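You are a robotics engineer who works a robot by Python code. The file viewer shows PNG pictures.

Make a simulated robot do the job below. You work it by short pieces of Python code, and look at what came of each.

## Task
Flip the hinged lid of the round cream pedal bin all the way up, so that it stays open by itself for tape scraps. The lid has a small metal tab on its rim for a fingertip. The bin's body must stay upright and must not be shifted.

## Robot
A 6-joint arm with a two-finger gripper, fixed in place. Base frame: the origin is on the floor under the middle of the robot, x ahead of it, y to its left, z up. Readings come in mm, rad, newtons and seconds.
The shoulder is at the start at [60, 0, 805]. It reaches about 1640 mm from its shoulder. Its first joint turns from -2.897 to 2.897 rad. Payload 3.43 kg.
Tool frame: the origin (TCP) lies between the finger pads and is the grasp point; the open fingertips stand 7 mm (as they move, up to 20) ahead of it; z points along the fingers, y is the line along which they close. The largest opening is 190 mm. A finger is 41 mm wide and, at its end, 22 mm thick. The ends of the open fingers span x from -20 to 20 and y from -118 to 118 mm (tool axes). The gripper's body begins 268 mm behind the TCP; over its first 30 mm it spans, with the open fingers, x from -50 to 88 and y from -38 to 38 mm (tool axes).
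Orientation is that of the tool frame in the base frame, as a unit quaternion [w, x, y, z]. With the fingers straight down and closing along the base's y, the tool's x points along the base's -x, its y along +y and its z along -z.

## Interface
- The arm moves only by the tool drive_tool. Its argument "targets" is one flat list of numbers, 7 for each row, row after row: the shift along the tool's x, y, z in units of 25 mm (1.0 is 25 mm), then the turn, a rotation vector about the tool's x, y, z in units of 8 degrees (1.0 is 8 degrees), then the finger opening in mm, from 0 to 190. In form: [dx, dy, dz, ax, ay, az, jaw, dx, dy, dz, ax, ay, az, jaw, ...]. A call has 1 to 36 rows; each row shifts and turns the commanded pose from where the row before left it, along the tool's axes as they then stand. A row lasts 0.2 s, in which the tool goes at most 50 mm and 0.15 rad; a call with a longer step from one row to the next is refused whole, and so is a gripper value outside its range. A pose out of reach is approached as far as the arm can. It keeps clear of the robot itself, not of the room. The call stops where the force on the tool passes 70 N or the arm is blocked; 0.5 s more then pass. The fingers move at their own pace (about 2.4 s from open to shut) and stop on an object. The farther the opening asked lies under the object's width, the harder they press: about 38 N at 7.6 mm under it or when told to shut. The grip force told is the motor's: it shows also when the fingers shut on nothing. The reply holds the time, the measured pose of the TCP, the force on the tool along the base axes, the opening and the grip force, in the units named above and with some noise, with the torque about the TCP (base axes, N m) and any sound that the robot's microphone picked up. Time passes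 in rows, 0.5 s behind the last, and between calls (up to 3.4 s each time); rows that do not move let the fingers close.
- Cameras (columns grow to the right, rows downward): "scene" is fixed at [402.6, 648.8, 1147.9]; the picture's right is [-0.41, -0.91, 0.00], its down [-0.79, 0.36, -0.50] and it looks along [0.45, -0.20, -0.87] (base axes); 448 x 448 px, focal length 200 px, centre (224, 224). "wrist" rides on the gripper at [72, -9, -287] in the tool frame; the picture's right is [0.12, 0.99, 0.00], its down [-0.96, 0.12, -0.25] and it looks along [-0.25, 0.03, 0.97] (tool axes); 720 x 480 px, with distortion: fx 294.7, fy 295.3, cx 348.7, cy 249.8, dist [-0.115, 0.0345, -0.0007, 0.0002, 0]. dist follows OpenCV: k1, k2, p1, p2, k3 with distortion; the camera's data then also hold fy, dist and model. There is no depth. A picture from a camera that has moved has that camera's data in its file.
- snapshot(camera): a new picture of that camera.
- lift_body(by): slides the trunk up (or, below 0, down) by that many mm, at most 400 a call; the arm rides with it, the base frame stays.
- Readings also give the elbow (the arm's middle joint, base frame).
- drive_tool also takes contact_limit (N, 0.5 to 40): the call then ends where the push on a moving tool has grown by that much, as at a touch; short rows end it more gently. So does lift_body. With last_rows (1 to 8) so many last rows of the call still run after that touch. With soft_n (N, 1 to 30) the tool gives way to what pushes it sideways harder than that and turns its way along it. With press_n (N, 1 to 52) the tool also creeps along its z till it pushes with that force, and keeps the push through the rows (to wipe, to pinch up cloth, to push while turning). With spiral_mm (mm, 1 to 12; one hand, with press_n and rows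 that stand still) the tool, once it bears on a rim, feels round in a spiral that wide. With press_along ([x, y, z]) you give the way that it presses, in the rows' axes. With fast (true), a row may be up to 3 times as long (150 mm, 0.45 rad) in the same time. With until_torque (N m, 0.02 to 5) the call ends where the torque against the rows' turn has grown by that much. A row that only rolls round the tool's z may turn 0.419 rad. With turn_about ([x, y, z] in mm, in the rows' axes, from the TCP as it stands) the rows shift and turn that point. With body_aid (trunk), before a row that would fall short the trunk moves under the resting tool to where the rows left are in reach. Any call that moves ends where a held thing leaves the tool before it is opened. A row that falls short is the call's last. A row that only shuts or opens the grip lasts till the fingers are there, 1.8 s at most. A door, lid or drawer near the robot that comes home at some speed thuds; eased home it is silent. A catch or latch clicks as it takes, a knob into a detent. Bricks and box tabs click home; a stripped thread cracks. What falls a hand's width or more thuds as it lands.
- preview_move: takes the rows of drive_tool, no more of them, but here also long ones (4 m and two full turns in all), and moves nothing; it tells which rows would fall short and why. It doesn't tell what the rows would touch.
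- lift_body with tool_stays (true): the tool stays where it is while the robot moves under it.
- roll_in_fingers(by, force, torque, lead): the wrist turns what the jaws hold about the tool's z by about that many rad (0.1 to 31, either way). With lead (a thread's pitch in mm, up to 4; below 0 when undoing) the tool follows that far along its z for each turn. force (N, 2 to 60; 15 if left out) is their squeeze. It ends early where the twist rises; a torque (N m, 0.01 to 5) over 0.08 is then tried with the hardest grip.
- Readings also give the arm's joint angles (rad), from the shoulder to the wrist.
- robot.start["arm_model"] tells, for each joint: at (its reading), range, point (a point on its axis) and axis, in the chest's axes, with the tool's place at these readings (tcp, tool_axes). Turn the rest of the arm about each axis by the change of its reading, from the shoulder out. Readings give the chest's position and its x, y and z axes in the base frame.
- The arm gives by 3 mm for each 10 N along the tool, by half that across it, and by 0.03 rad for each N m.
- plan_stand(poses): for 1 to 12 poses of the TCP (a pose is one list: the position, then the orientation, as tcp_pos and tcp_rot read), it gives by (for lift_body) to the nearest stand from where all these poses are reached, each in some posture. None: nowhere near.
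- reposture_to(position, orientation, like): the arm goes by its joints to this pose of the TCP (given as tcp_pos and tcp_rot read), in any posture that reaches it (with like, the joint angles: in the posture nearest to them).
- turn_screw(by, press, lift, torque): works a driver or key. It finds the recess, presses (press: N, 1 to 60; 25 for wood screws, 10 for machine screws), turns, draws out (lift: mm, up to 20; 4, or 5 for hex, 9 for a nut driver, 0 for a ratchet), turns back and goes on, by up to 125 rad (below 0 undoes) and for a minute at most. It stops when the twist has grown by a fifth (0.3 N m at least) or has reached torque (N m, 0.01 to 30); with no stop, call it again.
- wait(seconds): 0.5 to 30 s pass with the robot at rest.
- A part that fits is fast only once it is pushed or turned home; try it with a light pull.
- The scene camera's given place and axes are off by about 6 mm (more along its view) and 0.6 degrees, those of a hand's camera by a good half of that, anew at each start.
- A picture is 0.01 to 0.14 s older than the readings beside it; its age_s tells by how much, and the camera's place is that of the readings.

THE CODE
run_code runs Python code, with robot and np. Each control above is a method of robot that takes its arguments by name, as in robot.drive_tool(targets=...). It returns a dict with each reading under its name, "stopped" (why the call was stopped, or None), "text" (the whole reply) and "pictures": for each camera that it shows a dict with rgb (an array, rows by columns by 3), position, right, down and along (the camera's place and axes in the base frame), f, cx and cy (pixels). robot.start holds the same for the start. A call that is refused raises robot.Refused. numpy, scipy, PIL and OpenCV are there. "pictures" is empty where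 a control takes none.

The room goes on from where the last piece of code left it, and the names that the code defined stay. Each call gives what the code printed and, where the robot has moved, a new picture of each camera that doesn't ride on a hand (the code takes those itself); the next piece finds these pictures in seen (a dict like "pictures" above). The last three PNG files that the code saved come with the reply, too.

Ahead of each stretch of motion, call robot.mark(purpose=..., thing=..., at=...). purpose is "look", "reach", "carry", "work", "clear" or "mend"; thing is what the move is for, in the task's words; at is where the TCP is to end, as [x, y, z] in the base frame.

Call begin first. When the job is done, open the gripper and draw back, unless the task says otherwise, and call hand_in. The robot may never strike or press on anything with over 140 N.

Request:
begin()

```text
The code runs in /workdir/runs/start0.
time: 0.0
tcp_pos: [676.8, 292.2, 821.4]
tcp_rot: [-0.001, 0.0, 1.0, -0.001]
wrist_force: [0.8, 0.4, 1.0]
ft_torque: [0.0, -0.02, 0.02]
grip_width: 189.9
grip_force: 0.2
joint angles: [-0.443, 0.258, 0.0, 1.892, 0.0, 0.991, 0.442]
elbow: [267.5, 97.7, 1477.7]
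trunk travel left (down, up): [-180.0, 60.0]
chest position: [-0.3, -0.3, 805.2]
chest axes: [[1.0, 0.0002, -0.0001], [-0.0002, 1.0, -0.0002], [0.0001, 0.0002, 1.0]]
at 0 s; pictures: scene
```

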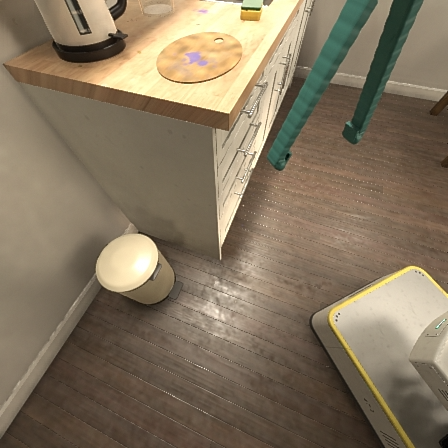

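```python
from PIL import Image
import cv2, pprint
s=robot.start
for k,v in s.items():
    if k!='pictures': print(k, v)
p=s['pictures']['scene']
print({k:v for k,v in p.items() if k!='rgb'})
im=Image.fromarray(p['rgb'])
im.crop((70,200,220,350)).resize((1050,1050),Image.BICUBIC).save('a.png')
w=robot.snapshot(camera='wrist')
print(w['text'])
pw=w['pictures']['wrist']
print({k:v for k,v in pw.items() if k!='rgb'})
Image.fromarray(pw['rgb']).resize((1440,960),Image.BICUBIC).save('w.png')
```

```text
stopped None
text time: 0.0
tcp_pos: [676.8, 292.2, 821.4]
tcp_rot: [-0.001, 0.0, 1.0, -0.001]
wrist_force: [0.8, 0.4, 1.0]
ft_torque: [0.0, -0.02, 0.02]
grip_width: 189.9
grip_force: 0.2
joint angles: [-0.443, 0.258, 0.0, 1.892, 0.0, 0.991, 0.442]
elbow: [267.5, 97.7, 1477.7]
trunk travel left (down, up): [-180.0, 60.0]
chest position: [-0.3, -0.3, 805.2]
chest axes: [[1.0, 0.0002, -0.0001], [-0.0002, 1.0, -0.0002], [0.0001, 0.0002, 1.0]]
time 0.0
tcp_pos [676.8, 292.2, 821.4]
tcp_rot [-0.001, 0.0, 1.0, -0.001]
wrist_force [0.8, 0.4, 1.0]
ft_torque [0.0, -0.02, 0.02]
grip_width 189.9
grip_force 0.2
joint angles [-0.443, 0.258, 0.0, 1.892, 0.0, 0.991, 0.442]
elbow [267.5, 97.7, 1477.7]
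trunk travel left (down, up) [-180.0, 60.0]
chest position [-0.3, -0.3, 805.2]
chest axes [[1.0, 0.0002, -0.0001], [-0.0002, 1.0, -0.0002], [0.0001, 0.0002, 1.0]]
arm_model {'at': [-0.44262, 0.25918, 0.0, 1.89141, 0.0, 0.991, 0.44244], 'range': [[-2.86234, 2.86234], [-1.46608, 2.05949], [0.0, 0.0], [0.03491, 2.56563], [-2.86234, 2.86234], [-2.00713, 2.00713], [-3.00197, 3.00197]], 'point': [[60.0, -0.1, -214.3], [59.9, -0.1, 0.1], [109.1, 23.1, 205.3], [265.3, 97.1, 671.9], [412.8, 167.0, 621.9], [676.3, 291.9, 431.1], [676.3, 291.9, 361.1]], 'axis': [[0.0001, 0.0002, -1.0], [-0.4283, 0.9036, 0.0001], [0.0, 0.0, 0.0], [-0.4283, 0.9036, 0.0001], [0.7561, 0.3584, -0.5477], [-0.4283, 0.9036, 0.0001], [0.0001, 0.0001, -1.0]], 'slides': [False, False, False, False, False, False, False], 'tcp': [676.3, 292.0, 16.1], 'tool_axes': [[-1.0, -0.0002, -0.0001], [-0.0002, 1.0, 0.0001], [0.0001, 0.0001, -1.0]]}
{'position': array([ 402.6,  648.8, 1147.9]), 'right': array([-0.4098, -0.9122,  0.    ]), 'down': array([-0.792 ,  0.3558, -0.4961]), 'along': array([ 0.4526, -0.2033, -0.8682]), 'f': 200.4, 'cx': 224.0, 'cy': 224.0, 'age_s': 0.101}
taken
{'position': array([ 604.8,  283.6, 1107.1]), 'right': array([-1.183e-01,  9.929e-01,  1.000e-04]), 'down': array([0.9622, 0.1145, 0.2474]), 'along': array([ 0.2456,  0.0294, -0.9689]), 'f': 294.7, 'cx': 348.7, 'cy': 249.8, 'fy': 295.3, 'dist': array([-0.115 ,  0.0345, -0.0007,  0.0002,  0.    ]), 'model': 'radial', 'age_s': 0.1}
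at 0 s; pictures: a.png, w.png
```

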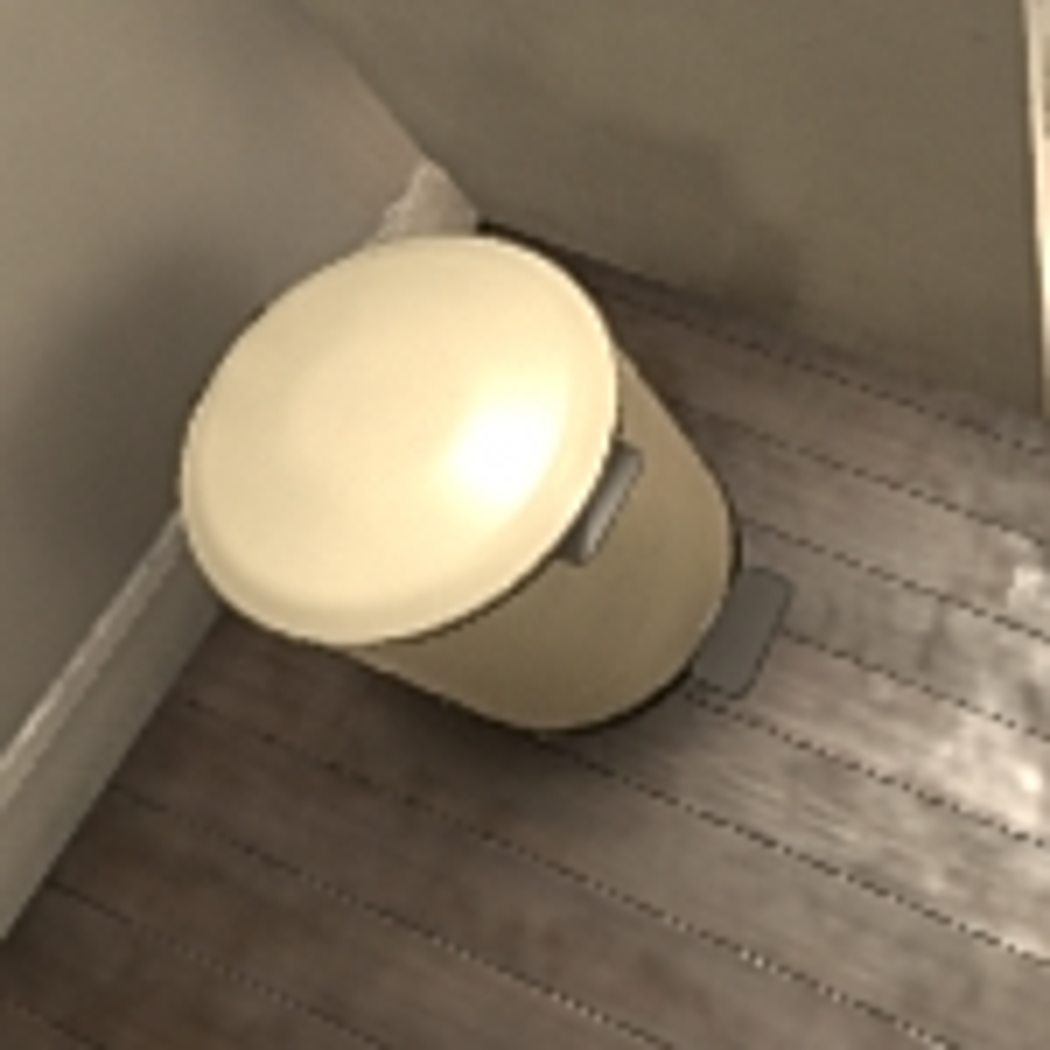

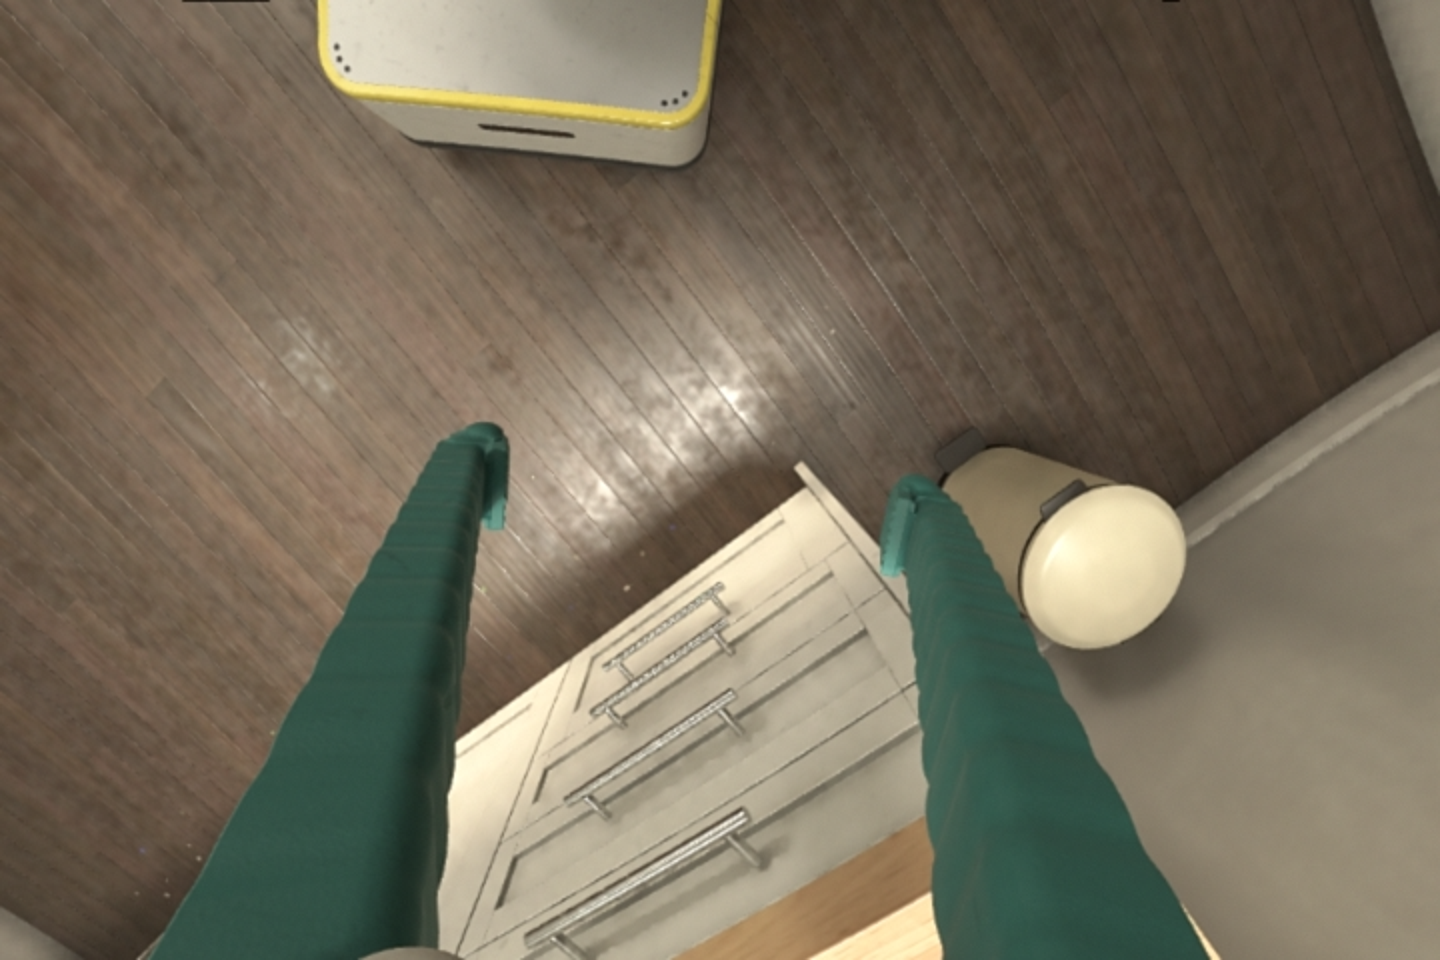

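```python
from scipy.spatial.transform import Rotation as Rot
from scipy.optimize import least_squares
np.set_printoptions(precision=3,suppress=True)
def K(p): return np.array([[p['f'],0,p['cx']],[0,p.get('fy',p['f']),p['cy']],[0,0,1.]])
def Rc(p): return np.array([p['right'],p['down'],p['along']],float)
def ray(p,u,v):
    d=np.array(p.get('dist',np.zeros(5)),float)
    x=cv2.undistortPointsIter(np.array([[[u,v]]],float),K(p),d,None,None,(3,100,1e-9))[0,0]
    r=Rc(p).T@np.array([x[0],x[1],1]); return r/np.linalg.norm(r)
def proj(p,X):
    X=np.atleast_2d(X).astype(float)
    c=(X-p['position'])@Rc(p).T
    return cv2.projectPoints(c,np.zeros(3),np.zeros(3),K(p),np.array(p.get('dist',np.zeros(5)),float))[0][:,0]
def onz(p,u,v,z=0):
    r=ray(p,u,v); return p['position']+r*(z-p['position'][2])/r[2]
def tri(*obs):
    A=np.zeros((3,3));b=np.zeros(3)
    for p,u,v in obs:
        r=ray(p,u,v);M=np.eye(3)-np.outer(r,r);A+=M;b+=M@p['position']
    X=np.linalg.solve(A,b)
    return X,[np.linalg.norm(np.cross(X-p['position'],ray(p,u,v))) for p,u,v in obs]
def zoom(p,box,k,name,pts=None):
    im=np.array(Image.fromarray(p['rgb']).crop(box).resize(((box[2]-box[0])*k,(box[3]-box[1])*k),Image.BICUBIC))
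    if pts is not None:
        for q in proj(p,pts):
            cv2.circle(im,(int((q[0]-box[0])*k),int((q[1]-box[1])*k)),2,(255,0,0),-1)
    Image.fromarray(im).save(name)
S0=p;W0=pw
zoom(W0,(450,195,610,345),7,'w.png')
sc=lambda x,y:(S0,70+x/7,200+y/7)
wc=lambda x,y:(W0,x/2,y/2)
print('tab',tri(sc(643,455),wc(1042,509)),tri(sc(585,563),wc(1080,481)))
print('pedal',tri(sc(797,580),wc(936,455)),tri(sc(742,700),wc(974,428)))
print('cab corner',tri((S0,220.5,260),wc(800,463)),onz(S0,220.5,260),onz(*wc(800,463)))
print('wall base',onz(*sc(480,228)),onz(*sc(220,610)),onz(*sc(0,945)),onz(*wc(1180,503)),onz(*wc(1438,330)))
for z in (880,900,920):
  print('counter',onz(S0,229,113,z),onz(S0,4,65,z),onz(S0,298,0,z))
```

```text
tab (array([748.836, 775.495, 354.568]), [np.float64(4.541175389263988), np.float64(4.5411753892642714)]) (array([703.791, 823.602, 349.437]), [np.float64(5.3250529236471715), np.float64(5.325052923647335)])
pedal (array([732.704, 741.195,  51.763]), [np.float64(3.7284047900754045), np.float64(3.728404790075522)]) (array([673.064, 810.254,  33.015]), [np.float64(6.636493883194643), np.float64(6.636493883194382)])
cab corner (array([787.226, 502.175,  -1.039]), [np.float64(3.797835037220567), np.float64(3.797835037220324)]) [783.285 500.771   0.   ] [790.504 503.796   0.   ]
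wall base [1168.477  907.93     0.   ] [ 910.942 1171.751    0.   ] [ 732.847 1346.554    0.   ] [ 774.454 1316.311    0.   ] [ 371.776 1727.85     0.   ]
counter [800.358 457.774 880.   ] [1266.757  939.976  880.   ] [1415.985 -152.175  880.   ]
counter [770.664 472.035 900.   ] [1202.244  918.238  900.   ] [1340.331  -92.379  900.   ]
counter [740.969 486.296 920.   ] [1137.73  896.5   920.  ] [1264.677  -32.582  920.   ]
at 0 s; pictures: w.png
```

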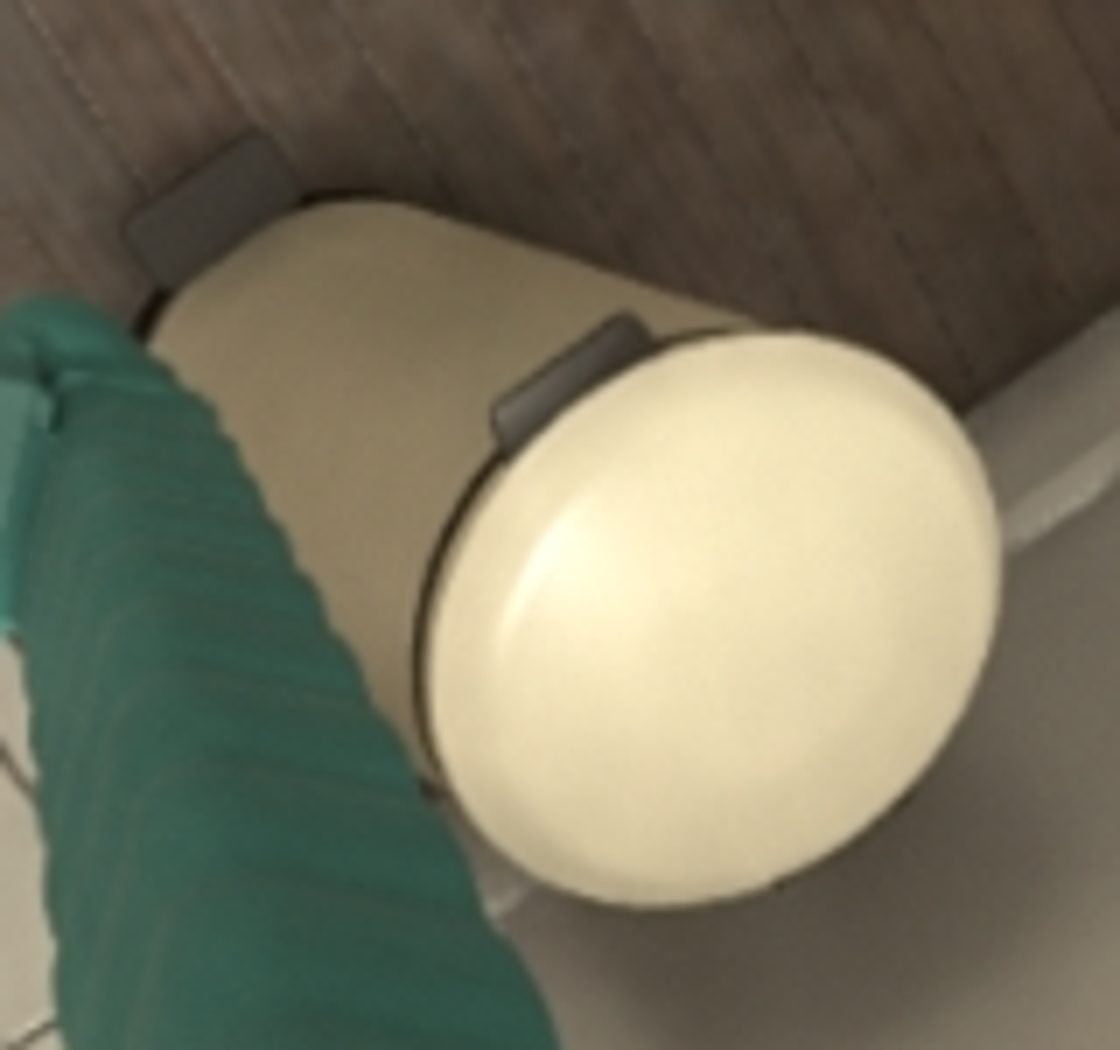

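```python
wz=lambda x,y:(W0,450+x/7,195+y/7)
ps=[sc(*q) for q in [(182,480),(200,400),(260,315),(340,258),(460,236),(540,255),(595,310),(617,390),(600,480),(555,555),(480,610),(400,641),(340,645),(260,627),(205,570)]]
pwl=[wz(*q) for q in [(780,330),(880,360),(960,430),(1001,560),(980,680),(900,795),(780,880),(660,908),(540,885),(455,800),(427,670),(450,550),(510,460),(590,393),(680,345)]]
def res(x):
    return [np.linalg.norm(onz(*o,x[2])[:2]-x[:2])-x[3] for o in ps+pwl]
r=least_squares(res,[830,900,355,120]);print(r.x,np.round(r.fun,1))
print(tri(sc(643,455),wz(490,408)),tri(sc(585,563),wz(625,311)))
print(tri(sc(797,580),wz(122,228)),tri(sc(742,700),wz(258,128)))
print(tri(sc(615,440),wz(508,457)),tri(sc(558,552),wz(660,347)))
```

```text
[826.856 900.7   351.337 126.731] [-4.6 -5.1 -5.4 -3.9 -4.7 -1.2 -0.4  1.6  4.8  8.   5.4  4.5  2.7  2.1
 -2.4 -4.5 -5.2 -2.9  1.1  4.8  4.4  5.3  4.9  4.9  1.9 -1.2 -0.6 -3.3
 -6.1 -5. ]
(array([748.292, 775.154, 351.163]), [np.float64(2.5464575958758076), np.float64(2.5464575958759808)]) (array([702.926, 823.296, 347.262]), [np.float64(3.6313253879695186), np.float64(3.6313253879693415)])
(array([734.11 , 741.55 ,  46.344]), [np.float64(3.510376990069564), np.float64(3.510376990069366)]) (array([671.704, 809.621,  33.389]), [np.float64(5.289143790350563), np.float64(5.28914379035063)])
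(array([766.236, 788.7  , 349.074]), [np.float64(3.8621958647979975), np.float64(3.8621958647979464)]) (array([712.644, 833.981, 357.454]), [np.float64(4.877335597203379), np.float64(4.877335597203274)])
at 0 s; pictures: none, as the robot has not moved
```

```python
zoom(S0,(255,95,385,185),9,'a.png')
zoom(W0,(200,195,280,285),10,'b.png')
zoom(W0,(420,220,500,310),10,'c.png')
```

```text
at 0 s; pictures: a.png, b.png, c.png
```

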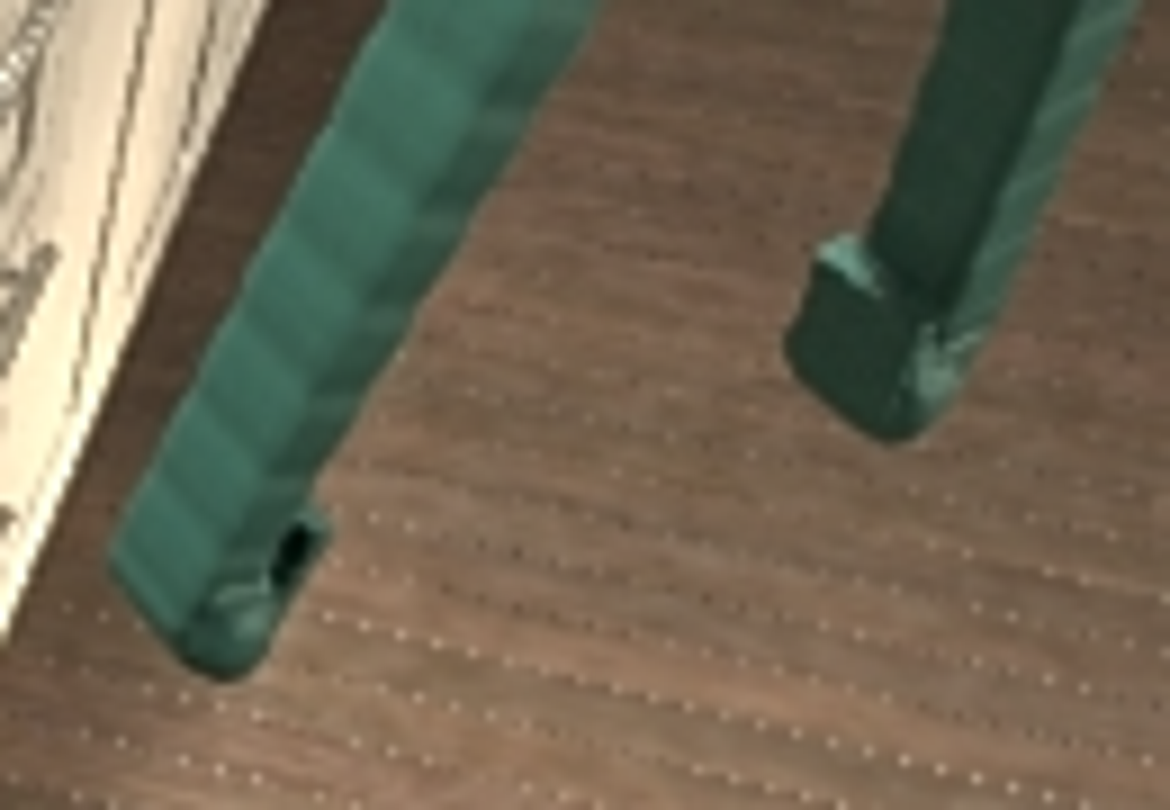

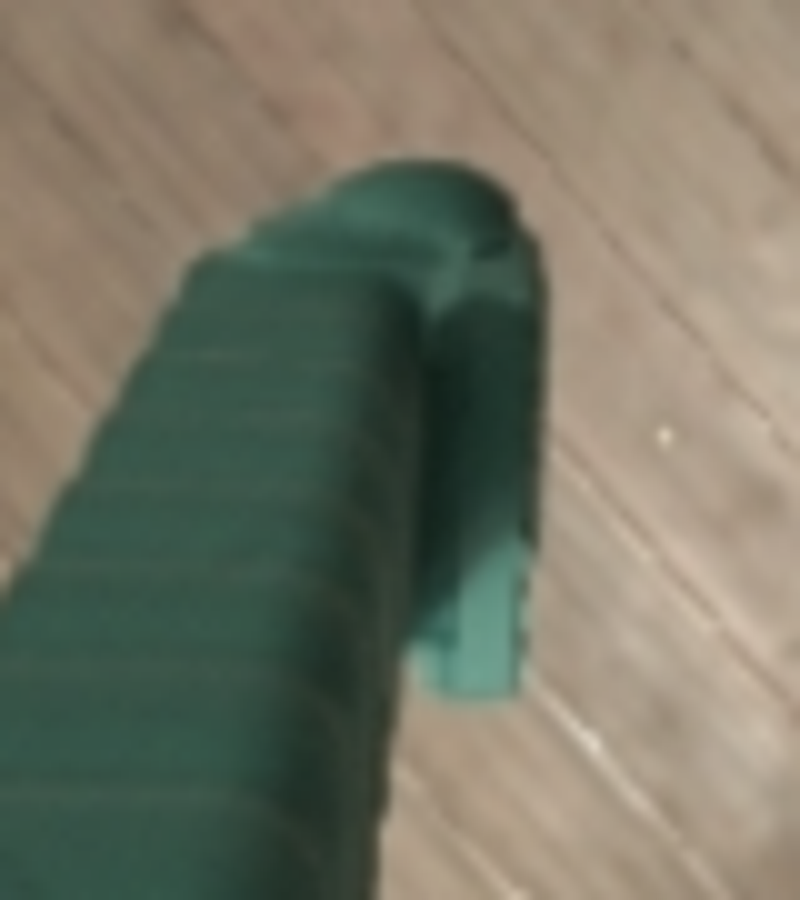

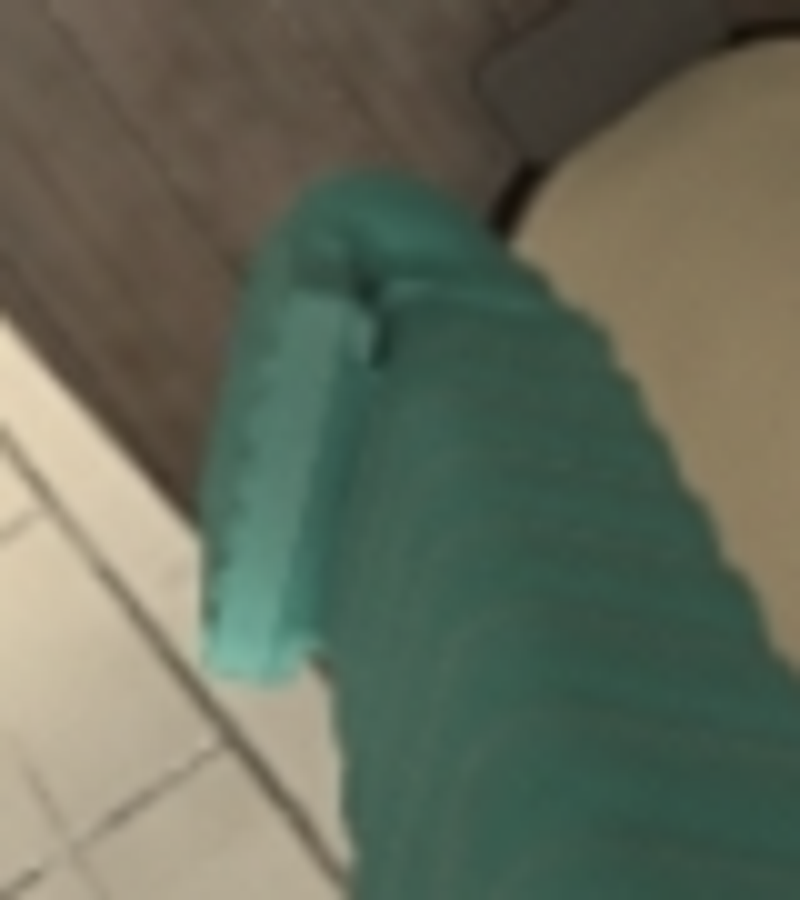

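```python
from scipy.spatial.transform import Slerp
a=np.radians(45)
N=np.array([np.cos(a),np.sin(a),0]);L=np.array([-np.sin(a),np.cos(a),0]);Z=np.array([0,0,1.])
def B(n,l,z): return n*N+l*L+z*Z
def nlz(X): return np.array([np.dot(X,N),np.dot(X,L),np.dot(X,Z)]).T
def q2R(q): return Rot.from_quat([q[1],q[2],q[3],q[0]])
def Rtilt(t):
    t=np.radians(t); z=np.cos(t)*N-np.sin(t)*Z; y=L; return Rot.from_matrix(np.array([np.cross(y,z),y,z]).T)
def rows(P0,R0,poses,jaw):
    out=[]
    for P,R in poses:
        d=R0.inv().apply(P-P0)/25; r=(R0.inv()*R).as_rotvec()/np.radians(8)
        out+=list(d)+list(r)+[jaw]; P0,R0=P,R
    return [float(x) for x in out]
P0=np.array(s['tcp_pos']);R0=q2R(s['tcp_rot'])
P1=B(980,52,412);R1=Rtilt(20)
C=B(730,40,600)
sl=Slerp([0,1],Rot.concatenate([R0,R1]))
n=24
ts=np.arange(1,n+1)/n; us=ts*ts*(3-2*ts)
poses=[((1-u)**2*P0+2*u*(1-u)*C+u*u*P1,sl(u)) for u in us]
T=rows(P0,R0,poses,0)
A=np.array(T).reshape(-1,7);print(np.linalg.norm(A[:,:3],axis=1).max()*25,np.linalg.norm(A[:,3:6],axis=1).max()*np.radians(8))
for P,R in poses[::2]: print(nlz(P),nlz(P+R.apply([0,118,20])),nlz(P+R.apply([0,-118,20])),nlz(P+R.apply([0,0,-415])))
print(robot.preview_move(targets=T)['text'])
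```

```text
38.0445726444836 0.08898641687449314
[ 685.646 -268.802  819.159] [ 768.856 -185.123  799.209] [ 602.557 -352.577  799.109] [ 684.385 -267.798 1234.156]
[ 689.416 -245.699  802.435] [ 771.262 -160.222  784.576] [ 609.458 -331.97   780.346] [ 669.831 -237.455 1216.891]
[ 697.815 -205.769  772.171] [ 776.824 -117.015  757.878] [ 623.947 -296.467  746.845] [ 644.484 -185.608 1183.236]
[ 712.285 -156.365  731.779] [786.789 -63.24  721.737] [ 647.331 -252.714  703.111] [ 613.204 -122.919 1133.387]
[ 734.087 -104.575  684.639] [802.352  -6.449 678.703] [ 680.521 -207.009  653.624] [ 581.575  -59.868 1068.001]
[763.711 -56.355 634.008] [824.214  46.873 631.288] [ 723.301 -164.511  602.494] [555.253  -5.22  989.192]
[800.478 -15.954 582.952] [852.211  91.966 582.05 ] [ 773.956 -128.804  553.192] [538.91   35.18  901.059]
[842.339  14.377 534.313] [885.044 126.18  533.678] [ 829.253 -101.735  508.412] [535.036  59.084 809.615]
[885.88   34.388 490.711] [920.132 149.053 489.018] [884.674 -83.5   470.098] [543.032  67.835 722.145]
[926.518  45.538 454.578] [953.651 162.051 451.044] [934.805 -72.918 439.632] [559.024  65.699 646.326]
[958.894  50.415 428.218] [980.846 167.942 422.781] [973.792 -67.907 418.113] [576.587  58.658 589.456]
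[977.473  51.871 413.905] [996.636 169.821 407.238] [995.817 -66.177 406.67 ] [588.342  52.874 558.128]
would fall short: row 12, 13, 14, 15, 16, 17, 18, 19, 20, 22 (row 12: joint 6 at its end (1 is at the shoulder); short by 10.0 mm and 0.035 rad; another posture of the arm reaches the last pose; with body_aid the robot looks for a place from which the rows are in reach)
at 0 s; pictures: scene
```

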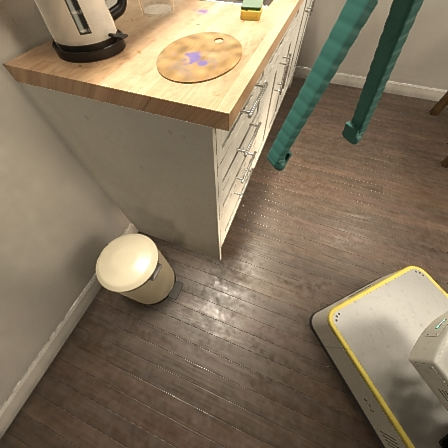

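```python
M=s['arm_model'];chest=np.array(s['chest position'])
q0=np.array(M['at'])
def fk(q,allp=False):
    R=Rot.identity();t=np.zeros(3);pts=[]
    for i in range(7):
        ax=np.array(M['axis'][i]);pt=np.array(M['point'][i])
        pts.append(R.apply(pt)+t+chest)
        if np.linalg.norm(ax)<.5: continue
        r=Rot.from_rotvec(ax/np.linalg.norm(ax)*(q[i]-q0[i]))
        t=t+R.apply(pt-r.apply(pt));R=R*r
    P=R.apply(M['tcp'])+t+chest; Rt=R*Rot.from_matrix(np.array(M['tool_axes']).T)
    return (P,Rt,pts) if allp else (P,Rt)
def ik(P,R,g):
    def f(q):
        p,r=fk(q);return np.r_[p-P,300*(r.inv()*R).as_rotvec(),q[2]*100]
    return least_squares(f,g).x
q1=ik(P1,R1,[-.85,1.1,0,2.3,0,-1.4,0]);print(q1)
for u in np.linspace(0,1,11):
    P,R,pts=fk(q0+(q1-q0)*u,True)
    print(round(u,1),nlz(P),nlz(P+R.apply([0,118,20])),nlz(P+R.apply([0,-118,20])),nlz(pts[5]),nlz(pts[3]))
print(nlz(S0['position']))
for PP,t in ((B(1068,52,320),20),(B(1200,52,560),20),(B(1370,52,600),20)):
    q=ik(PP,Rtilt(t),q1);print(q,nlz(fk(q,True)[2][3]))
```

```text
[-0.956  1.14  -0.     2.303  0.16  -1.519  0.051]
0.0 [ 684.267 -271.741  821.3  ] [ 767.692 -188.286  801.312] [ 600.848 -355.196  801.288] [ 684.197 -271.812 1236.3  ] [ 255.831 -118.935 1477.1  ]
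0.1 [ 767.195 -255.373  745.193] [ 845.715 -165.973  732.296] [ 693.46  -345.754  718.39 ] [ 717.54  -245.257 1157.087] [ 315.252 -124.577 1454.498]
0.2 [ 839.643 -231.337  675.12 ] [ 912.473 -136.616  668.207] [ 776.336 -327.766  643.221] [ 740.835 -213.675 1077.799] [ 373.518 -123.75  1426.86 ]
0.3 [ 900.463 -201.68   611.967] [ 967.026 -102.239  609.78 ] [ 848.034 -303.359  576.8  ] [ 753.835 -178.548  999.51 ] [ 429.674 -116.625 1394.4  ]
0.4 [ 948.942 -168.234  556.501] [1008.843  -64.626  557.68 ] [ 907.583 -274.438  519.975] [ 756.57  -141.364  923.238] [ 482.8   -103.505 1357.369]
0.5 [ 984.745 -132.513  509.378] [1037.748  -25.252  512.507] [ 954.434 -242.571  473.428] [ 749.339 -103.568  849.924] [ 532.03   -84.812 1316.054]
0.6 [1007.86   -95.667  471.136] [1053.857   14.764  474.793] [ 988.386 -208.913  437.67 ] [732.691 -66.52  780.422] [ 576.566  -61.084 1270.777]
0.7 [1018.512  -58.471  442.168] [1057.503   54.647  444.977] [1009.509 -174.2    413.017] [707.399 -31.459 715.488] [ 615.694  -32.961 1221.888]
0.8 [1017.094  -21.366  422.693] [1049.167   93.937  423.369] [1018.051 -138.787  399.554] [674.427   0.537 655.769] [ 648.799   -1.177 1169.766]
0.9 [1004.088   15.468  412.717] [1029.405  132.414  410.116] [1014.356 -102.746  397.098] [634.896  28.567 601.796] [ 675.378   33.462 1114.816]
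1.0 [980.  52. 412.] [998.794 170.    405.16 ] [998.794 -66.    405.16 ] [590.042  51.938 553.979] [ 695.045   70.087 1057.465]
[ 743.452  174.09  1147.9  ]
[-0.933  1.263 -0.     2.06   0.14  -1.401  0.027] [723.046  58.666 974.602]
[-0.908  0.938 -0.     1.949  0.14  -0.969 -0.037] [ 635.851   30.549 1185.769]
[-0.886  1.005  0.     1.558  0.157 -0.647 -0.091] [ 661.351   19.876 1144.795]
at 0 s; pictures: none, as the robot has not moved
```

```python
n=22
ts=np.arange(1,n+1)/n
ss=lambda t:(lambda c:c*c*(3-2*c))(np.clip(t,0,1))
poses=[]
def clear(X):
    n_,l_,z_=nlz(X); return np.hypot(max(865-n_,0),max(l_+195,0))
for t in ts:
    u=ss(t); q=q0+(q1-q0)*u
    q[0]=q0[0]+(q1[0]-q0[0])*ss(t/0.55)
    P,R=fk(q);poses.append((P,R))
    c=min(clear(P+R.apply([x,y,z])) for x in(-25,25) for y,z in((118,20),(-118,20),(0,20),(60,-268),(-60,-268)))
    print(nlz(P),round(c),q[5].round(2))
T=rows(P0,R0,poses,0)
A=np.array(T).reshape(-1,7);print(np.linalg.norm(A[:,:3],axis=1).max()*25,np.linalg.norm(A[:,3:6],axis=1).max()*np.radians(8))
print(robot.preview_move(targets=T)['text'])
```

```text
[ 691.072 -266.568  816.574] 73 0.98
[ 709.991 -251.766  803.089] 58 0.93
[ 738.342 -227.895  782.014] 52 0.86
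[ 773.035 -195.361  754.661] 70 0.77
[ 810.819 -154.997  722.45 ] 40 0.66
[ 848.6   -108.454  686.873] 44 0.53
[883.802 -58.368 649.45 ] 19 0.39
[914.678  -8.289 611.671] 68 0.24
[940.486  37.579 574.937] 113 0.07
[961.443  74.723 540.499] 151 -0.09
[978.457  98.655 509.393] 175 -0.26
[992.637 105.154 482.395] 181 -0.43
[1003.451   98.989  459.98 ] 175 -0.6
[1009.37    91.622  442.304] 167 -0.76
[1010.889   83.79   429.214] 160 -0.92
[1008.791   76.101  420.279] 152 -1.06
[1004.067   69.065  414.846] 145 -1.19
[997.839  63.047 412.117] 139 -1.3
[991.268  58.263 411.233] 135 -1.39
[985.478  54.809 411.363] 132 -1.46
[981.462  52.713 411.79 ] 130 -1.5
[980.  52. 412.] 129 -1.52
71.75120943761272 0.103136534185552
every row is in reach
at 0 s; pictures: scene
```

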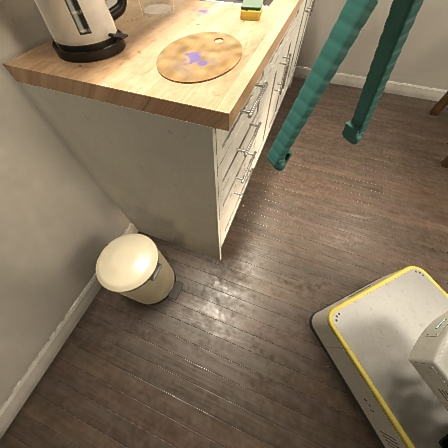

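```python
n=22
ts=np.arange(1,n+1)/n
poses=[];g=q0.copy()
for t in ts:
    u=ss(t); ql=q0+(q1-q0)*u; Pt=(1-u)**2*P0+2*u*(1-u)*C+u*u*P1
    f=lambda q:np.r_[fk(q)[0]-Pt,300*(q[[2,4,6]]-ql[[2,4,6]]),300*(q[[1,3,5]].sum()-ql[[1,3,5]].sum())]
    g=least_squares(f,g).x
    P,R=fk(g);poses.append((P,R))
    c=min(clear(P+R.apply([x,y,z])) for x in(-25,25) for y,z in((118,20),(-118,20),(0,20),(60,-268),(-60,-268)))
    print(nlz(P),round(c),g)
T=rows(P0,R0,poses,0)
A=np.array(T).reshape(-1,7);print(np.linalg.norm(A[:,:3],axis=1).max()*25,np.linalg.norm(A[:,3:6],axis=1).max()*np.radians(8))
print(robot.preview_move(targets=T)['text'])
```

```text
[ 685.733 -268.214  818.74 ] 78 [-0.448  0.257 -0.     1.9    0.001  0.977  0.44 ]
[ 687.385 -257.585  811.105] 78 [-0.462  0.249 -0.     1.929  0.004  0.935  0.433]
[ 690.26  -241.084  799.03 ] 80 [-0.484  0.239 -0.     1.974  0.008  0.868  0.423]
[ 694.556 -219.857  783.063] 90 [-0.514  0.228 -0.     2.03   0.014  0.777  0.408]
[ 700.518 -195.107  763.758] 107 [-0.55   0.22  -0.     2.095  0.021  0.666  0.391]
[ 708.389 -168.045  741.672] 130 [-0.59   0.219 -0.     2.165  0.029  0.536  0.371]
[ 718.383 -139.832  717.353] 127 [-0.634  0.227 -0.     2.237  0.038  0.386  0.349]
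[ 730.653 -111.544  691.344] 128 [-0.679  0.249 -0.     2.306  0.048  0.22   0.325]
[745.27  -84.132 664.17 ] 134 [-0.725  0.287 -0.     2.372  0.059  0.038  0.299]
[762.2   -58.402 636.341] 110 [-0.77   0.343  0.     2.429  0.069 -0.156  0.273]
[781.297 -34.988 608.35 ] 91 [-0.811  0.416 -0.     2.475  0.08  -0.358  0.246]
[802.291 -14.348 580.668] 81 [-0.849  0.503 -0.     2.508  0.091 -0.561  0.22 ]
[824.787   3.245 553.745] 82 [-0.881  0.6   -0.     2.524  0.102 -0.756  0.194]
[848.269  17.697 528.014] 92 [-0.906  0.7   -0.     2.524  0.112 -0.934  0.168]
[872.102  29.081 503.887] 104 [-0.925  0.796 -0.     2.508  0.122 -1.089  0.144]
[895.554  37.62  481.759] 113 [-0.938  0.884 -0.     2.479  0.131 -1.217  0.122]
[917.807  43.659 462.014] 120 [-0.947  0.96  -0.     2.443  0.139 -1.319  0.102]
[937.982  47.63  445.023] 124 [-0.952  1.024 -0.     2.403  0.147 -1.396  0.085]
[955.171  50.011 431.154] 127 [-0.955  1.074 -0.     2.364  0.152 -1.452  0.07 ]
[968.466  51.278 420.775] 128 [-0.956  1.11  -0.     2.332  0.157 -1.49   0.06 ]
[977.002  51.845 414.261] 129 [-0.956  1.133 -0.     2.311  0.16  -1.512  0.053]
[980.  52. 412.] 129 [-0.956  1.14  -0.     2.303  0.16  -1.519  0.051]
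41.510287196869 0.09874869096252009
every row is in reach
at 0 s; pictures: scene
```

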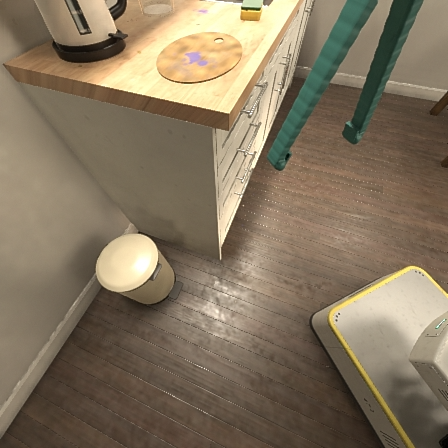

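```python
robot.mark(purpose='reach',thing="metal tab on the bin lid's rim",at=[float(x) for x in P1])
r=robot.drive_tool(targets=T);print(r['text'])
Pc,Rcm=poses[-1]
W1=robot.snapshot(camera='wrist')['pictures']['wrist'];S1=robot.snapshot(camera='scene')['pictures']['scene']
print(nlz(np.array(r['tcp_pos'])),(R1.inv()*q2R(r['tcp_rot'])).as_rotvec())
zoom(W1,(0,0,720,480),2,'w.png');zoom(S1,(70,200,220,350),7,'a.png')
```

```text
time: 5.0
tcp_pos: [656.4, 729.6, 410.8]
tcp_rot: [0.53, -0.313, 0.757, 0.218]
wrist_force: [0.1, 0.4, 0.0]
ft_torque: [0.01, -0.01, -0.02]
grip_width: 0.1
grip_force: 30.6
joint angles: [-0.96, 1.14, 0.0, 2.302, 0.168, -1.517, 0.051]
elbow: [440.9, 542.9, 1057.3]
joints allow a turn about the tool's z of: [2.967, -2.967]
trunk travel left (down, up): [-180.0, 60.0]
chest position: [-0.2, -0.1, 805.2]
chest axes: [[1.0, 0.0, -0.0001], [0.0, 1.0, -0.0004], [0.0001, 0.0004, 1.0]]
[980.05  51.76 410.8 ] [ 0.003  0.001 -0.001]
at 5 s; pictures: scene, w.png, a.png
```

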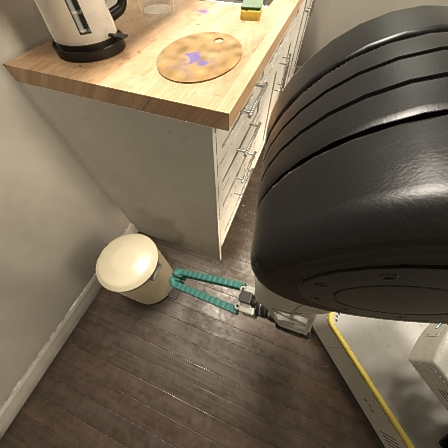

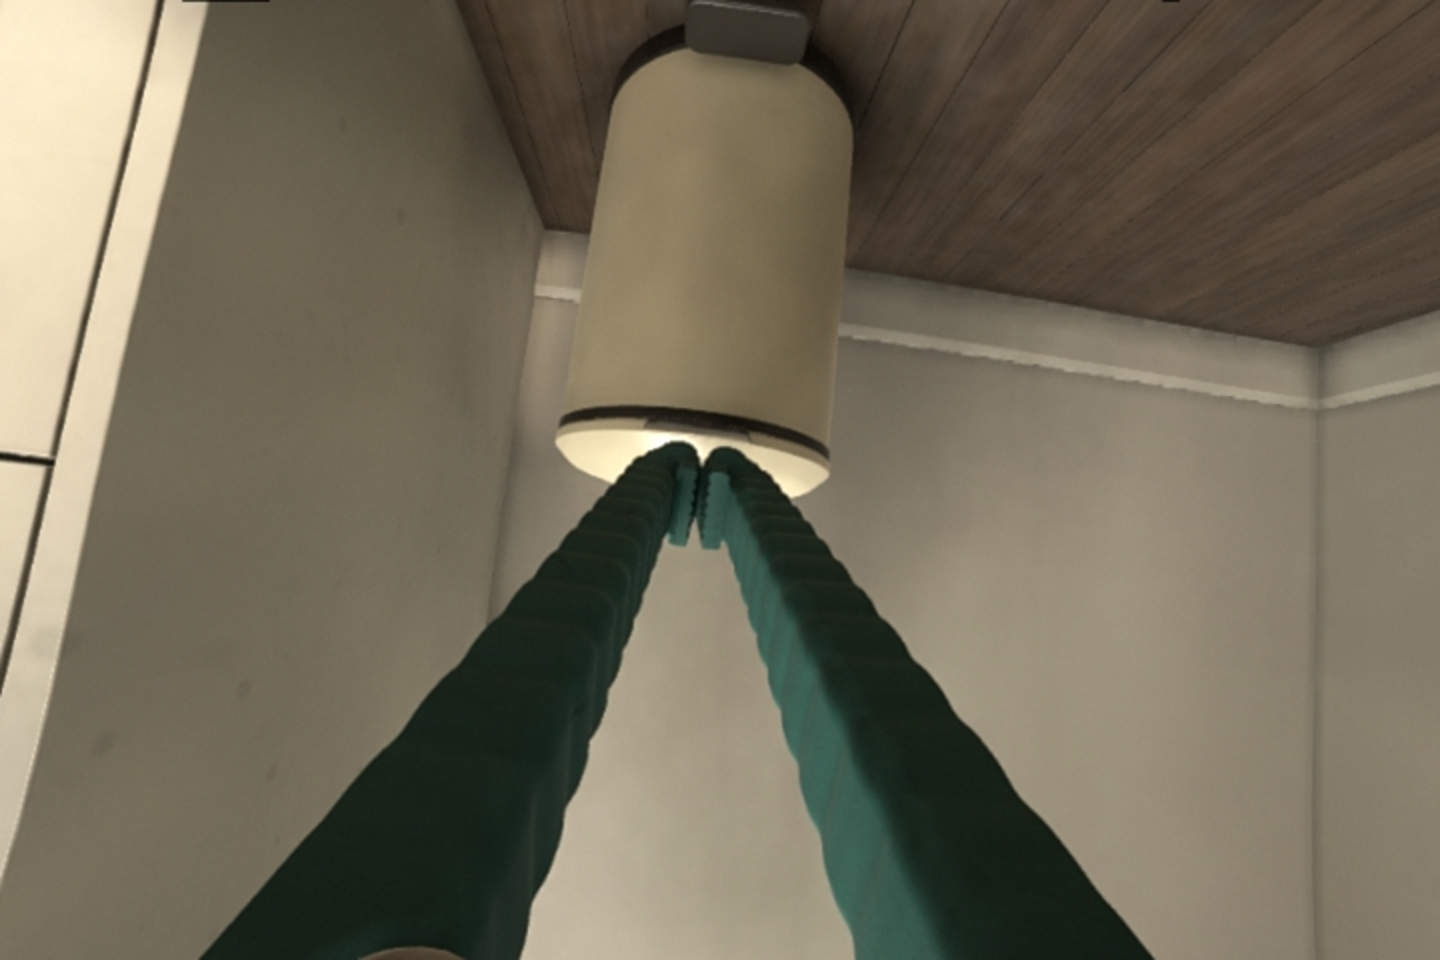

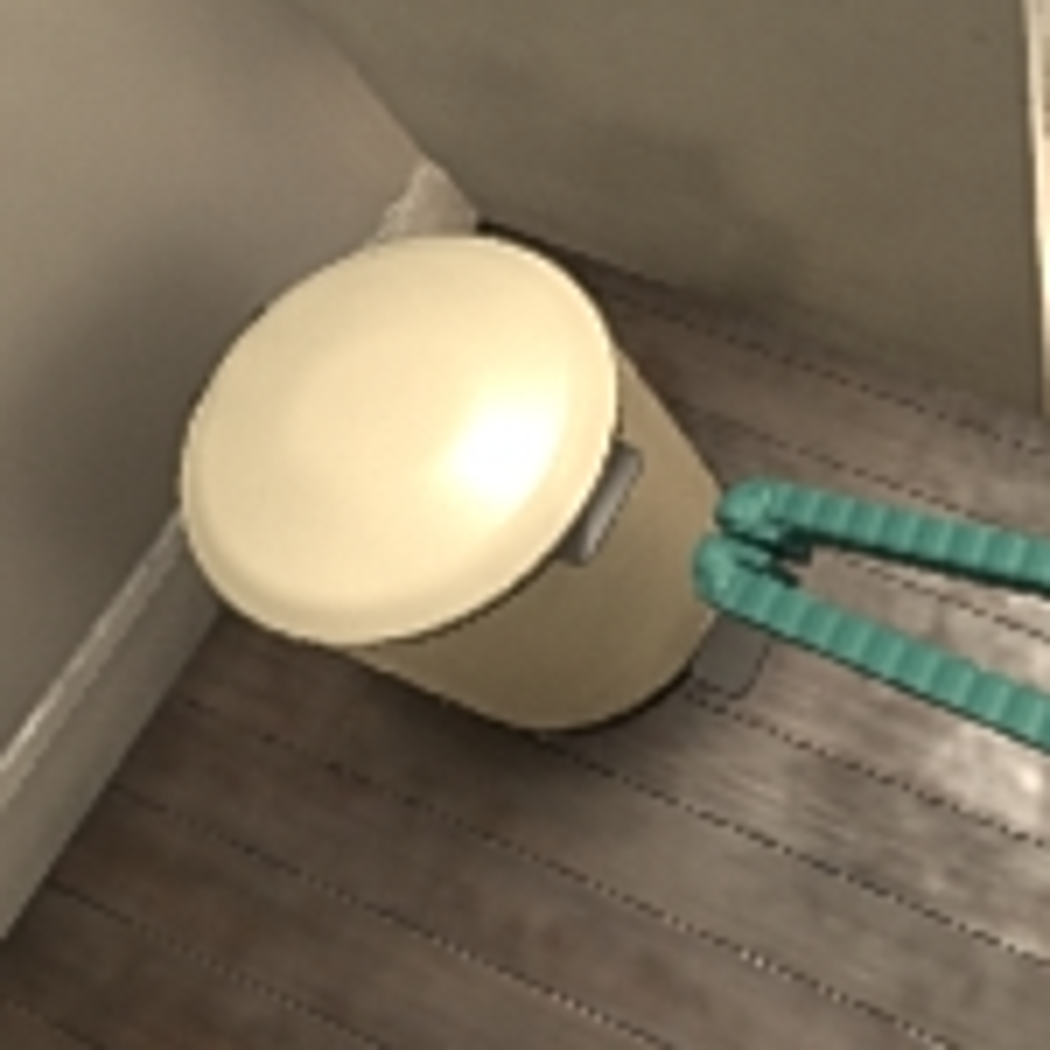

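```python
def avg(cam,k=6):
    ps=[robot.snapshot(camera=cam)['pictures'][cam] for _ in range(k)]
    p=dict(ps[-1]);p['rgb']=np.mean([q['rgb'] for q in ps],0).astype(np.uint8)
    for key in('position','right','down','along'): p[key]=np.mean([q[key] for q in ps],0)
    return p
W1=avg('wrist');S1=avg('scene')
def bright(p,g=.6):
    p=dict(p);p['rgb']=(255*(p['rgb']/255.)**g).astype(np.uint8);return p
zoom(bright(W1),(270,185,425,285),9,'w.png')
zoom(S1,(140,250,200,300),18,'a.png')
print(nlz(W1['position']))
```

```text
[686.176  43.982 441.1  ]
at 5 s; pictures: w.png, a.png
```

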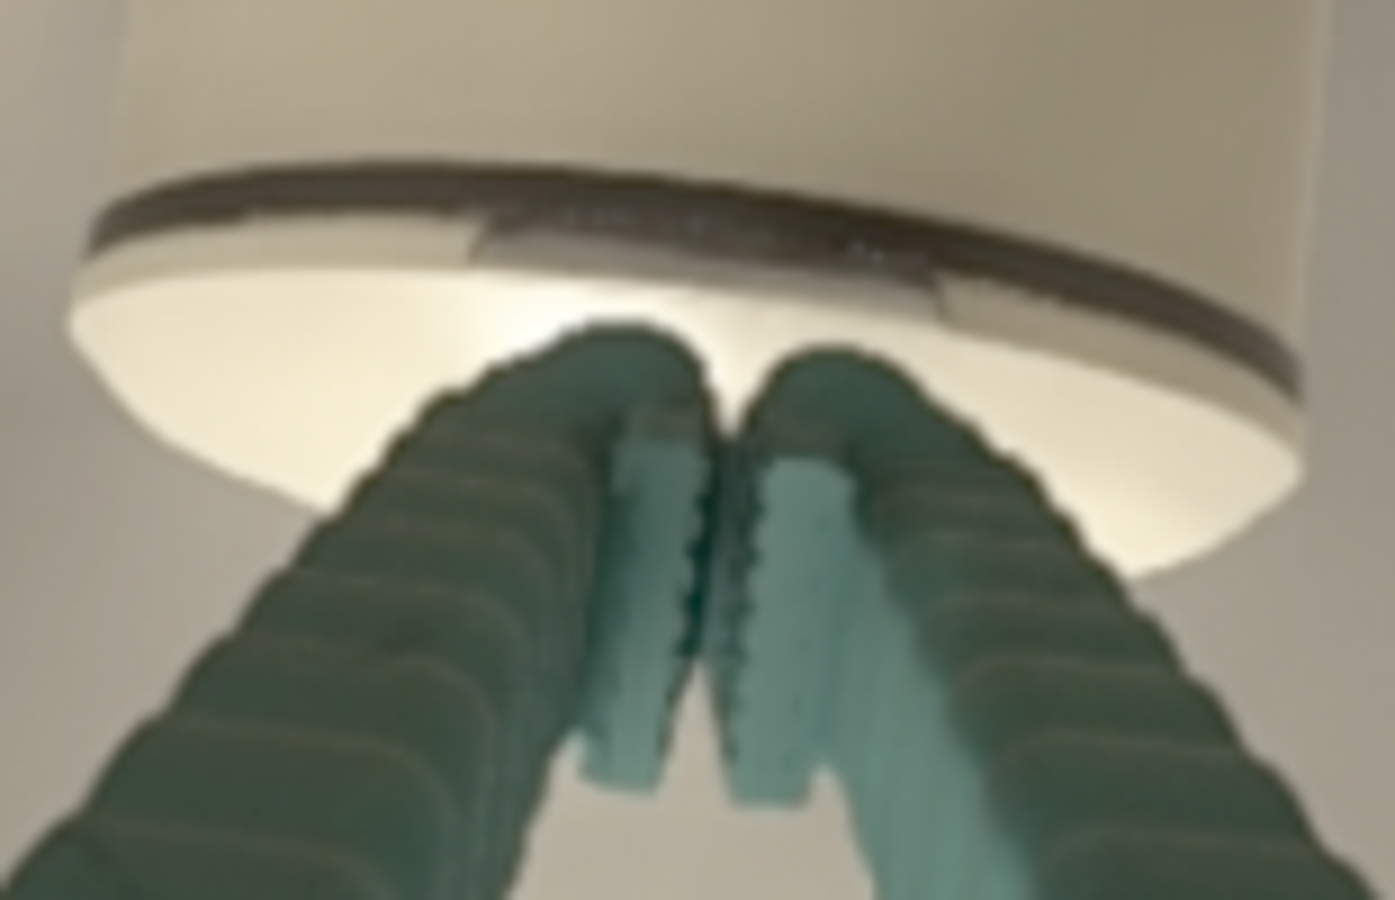

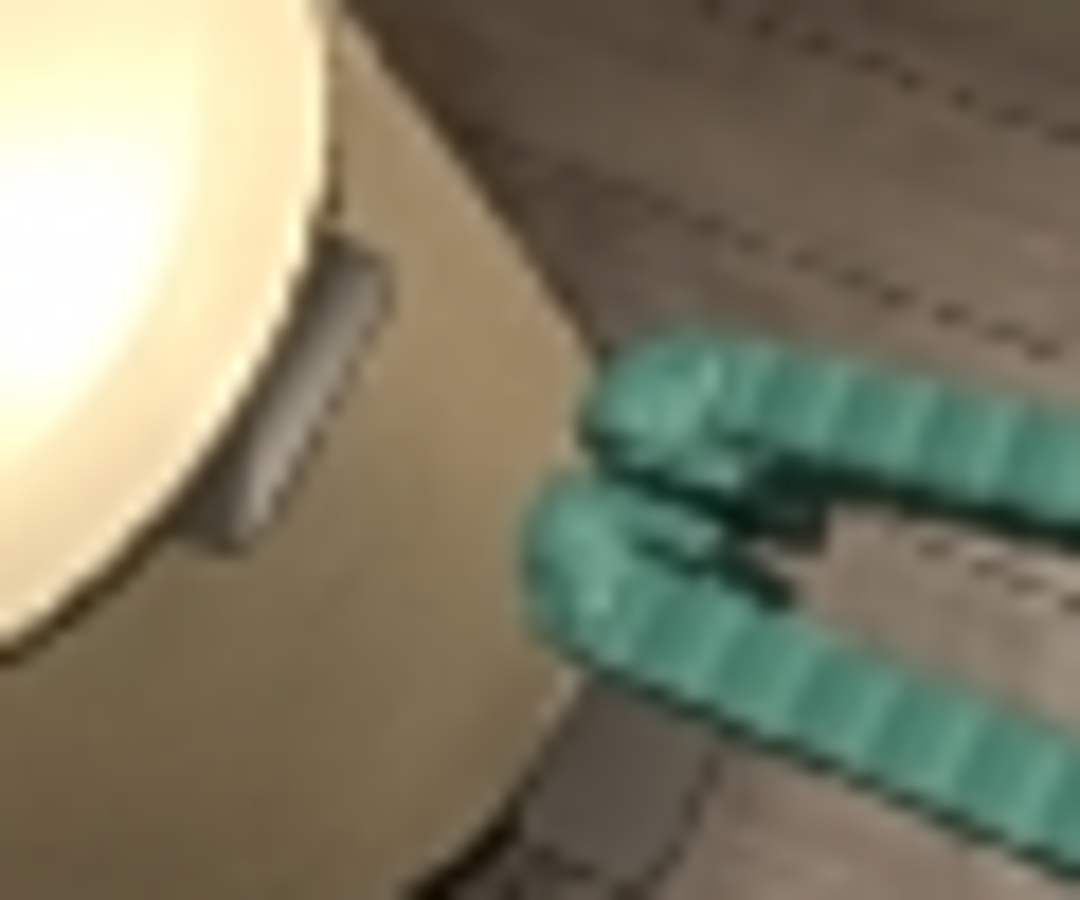

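```python
w1=lambda x,y:(W1,270+x/9,185+y/9); w1f=lambda x,y:(W1,x/2,y/2); s1=lambda x,y:(S1,140+x/18,250+y/18)
Pm,Rm=np.array(r['tcp_pos']),q2R(r['tcp_rot'])
feat={'rootR':[s1(322,230),wz(508,457),w1(470,262)],'rootL':[s1(172,527),wz(660,347),w1(945,322)],
'outR':[s1(397,268),wz(488,408)],'outL':[s1(240,560),wz(627,309)],
'pedR':[sc(799,578),wz(120,228),w1f(690,0)],'pedL':[sc(742,703),wz(258,126),w1f(810,14)],
'cab':[(S0,220.5,260),wc(800,463)],'corner':[sc(480,228),w1f(545,229)],
'tipR':[s1(588,400)],'tipL':[s1(524,530)]}
for k,o in feat.items():
    if len(o)>1: X,e=tri(*o);print(k,nlz(X),np.round(e,1))
for zt in (7,14,20):
    X=Pm+Rm.apply([[-20,-12,zt],[-20,12,zt],[20,-12,zt],[20,12,zt]])
    print(zt,((proj(S1,X)-[140,250])*18).round().tolist(),((proj(W1,X)-[270,185])*9).round().tolist())
X=P0+R0.apply([[-20,106,7],[20,106,7],[-20,-106,7],[20,-106,7]])
print(((proj(S0,X)-[255,95])*9).round().tolist(), ((proj(W0,X[3])-[200,195])*10), ((proj(W0,X[1])-[420,220])*10))
```

```text
rootR [1097.693   14.306  352.471] [4.6 3.5 2.4]
rootL [1095.427   87.222  353.657] [5.2 5.3 0.2]
outR [1076.676   18.308  351.238] [2.5 2.5]
outL [1080.213   87.363  344.553] [4. 4.]
pedR [1042.524    4.934   47.36 ] [3.5 3.7 2.2]
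pedL [1045.05    96.929   40.151] [7.1 4.6 2.7]
cab [ 911.745 -201.562   -1.039] [3.8 3.8]
corner [1466.597 -189.344    1.867] [5.6 5.6]
7 [[596.0, 377.0], [539.0, 487.0], [693.0, 451.0], [639.0, 558.0]] [[583.0, 723.0], [789.0, 746.0], [622.0, 383.0], [834.0, 408.0]]
14 [[570.0, 369.0], [512.0, 478.0], [667.0, 443.0], [614.0, 550.0]] [[586.0, 705.0], [787.0, 728.0], [624.0, 372.0], [831.0, 397.0]]
20 [[547.0, 362.0], [490.0, 471.0], [646.0, 436.0], [592.0, 543.0]] [[588.0, 691.0], [786.0, 713.0], [625.0, 364.0], [829.0, 388.0]]
[[132.0, 565.0], [214.0, 666.0], [773.0, 350.0], [871.0, 435.0]] [[468.513 215.6  ]] [[329.395 207.302]]
at 5 s; pictures: none, as the robot has not moved
```

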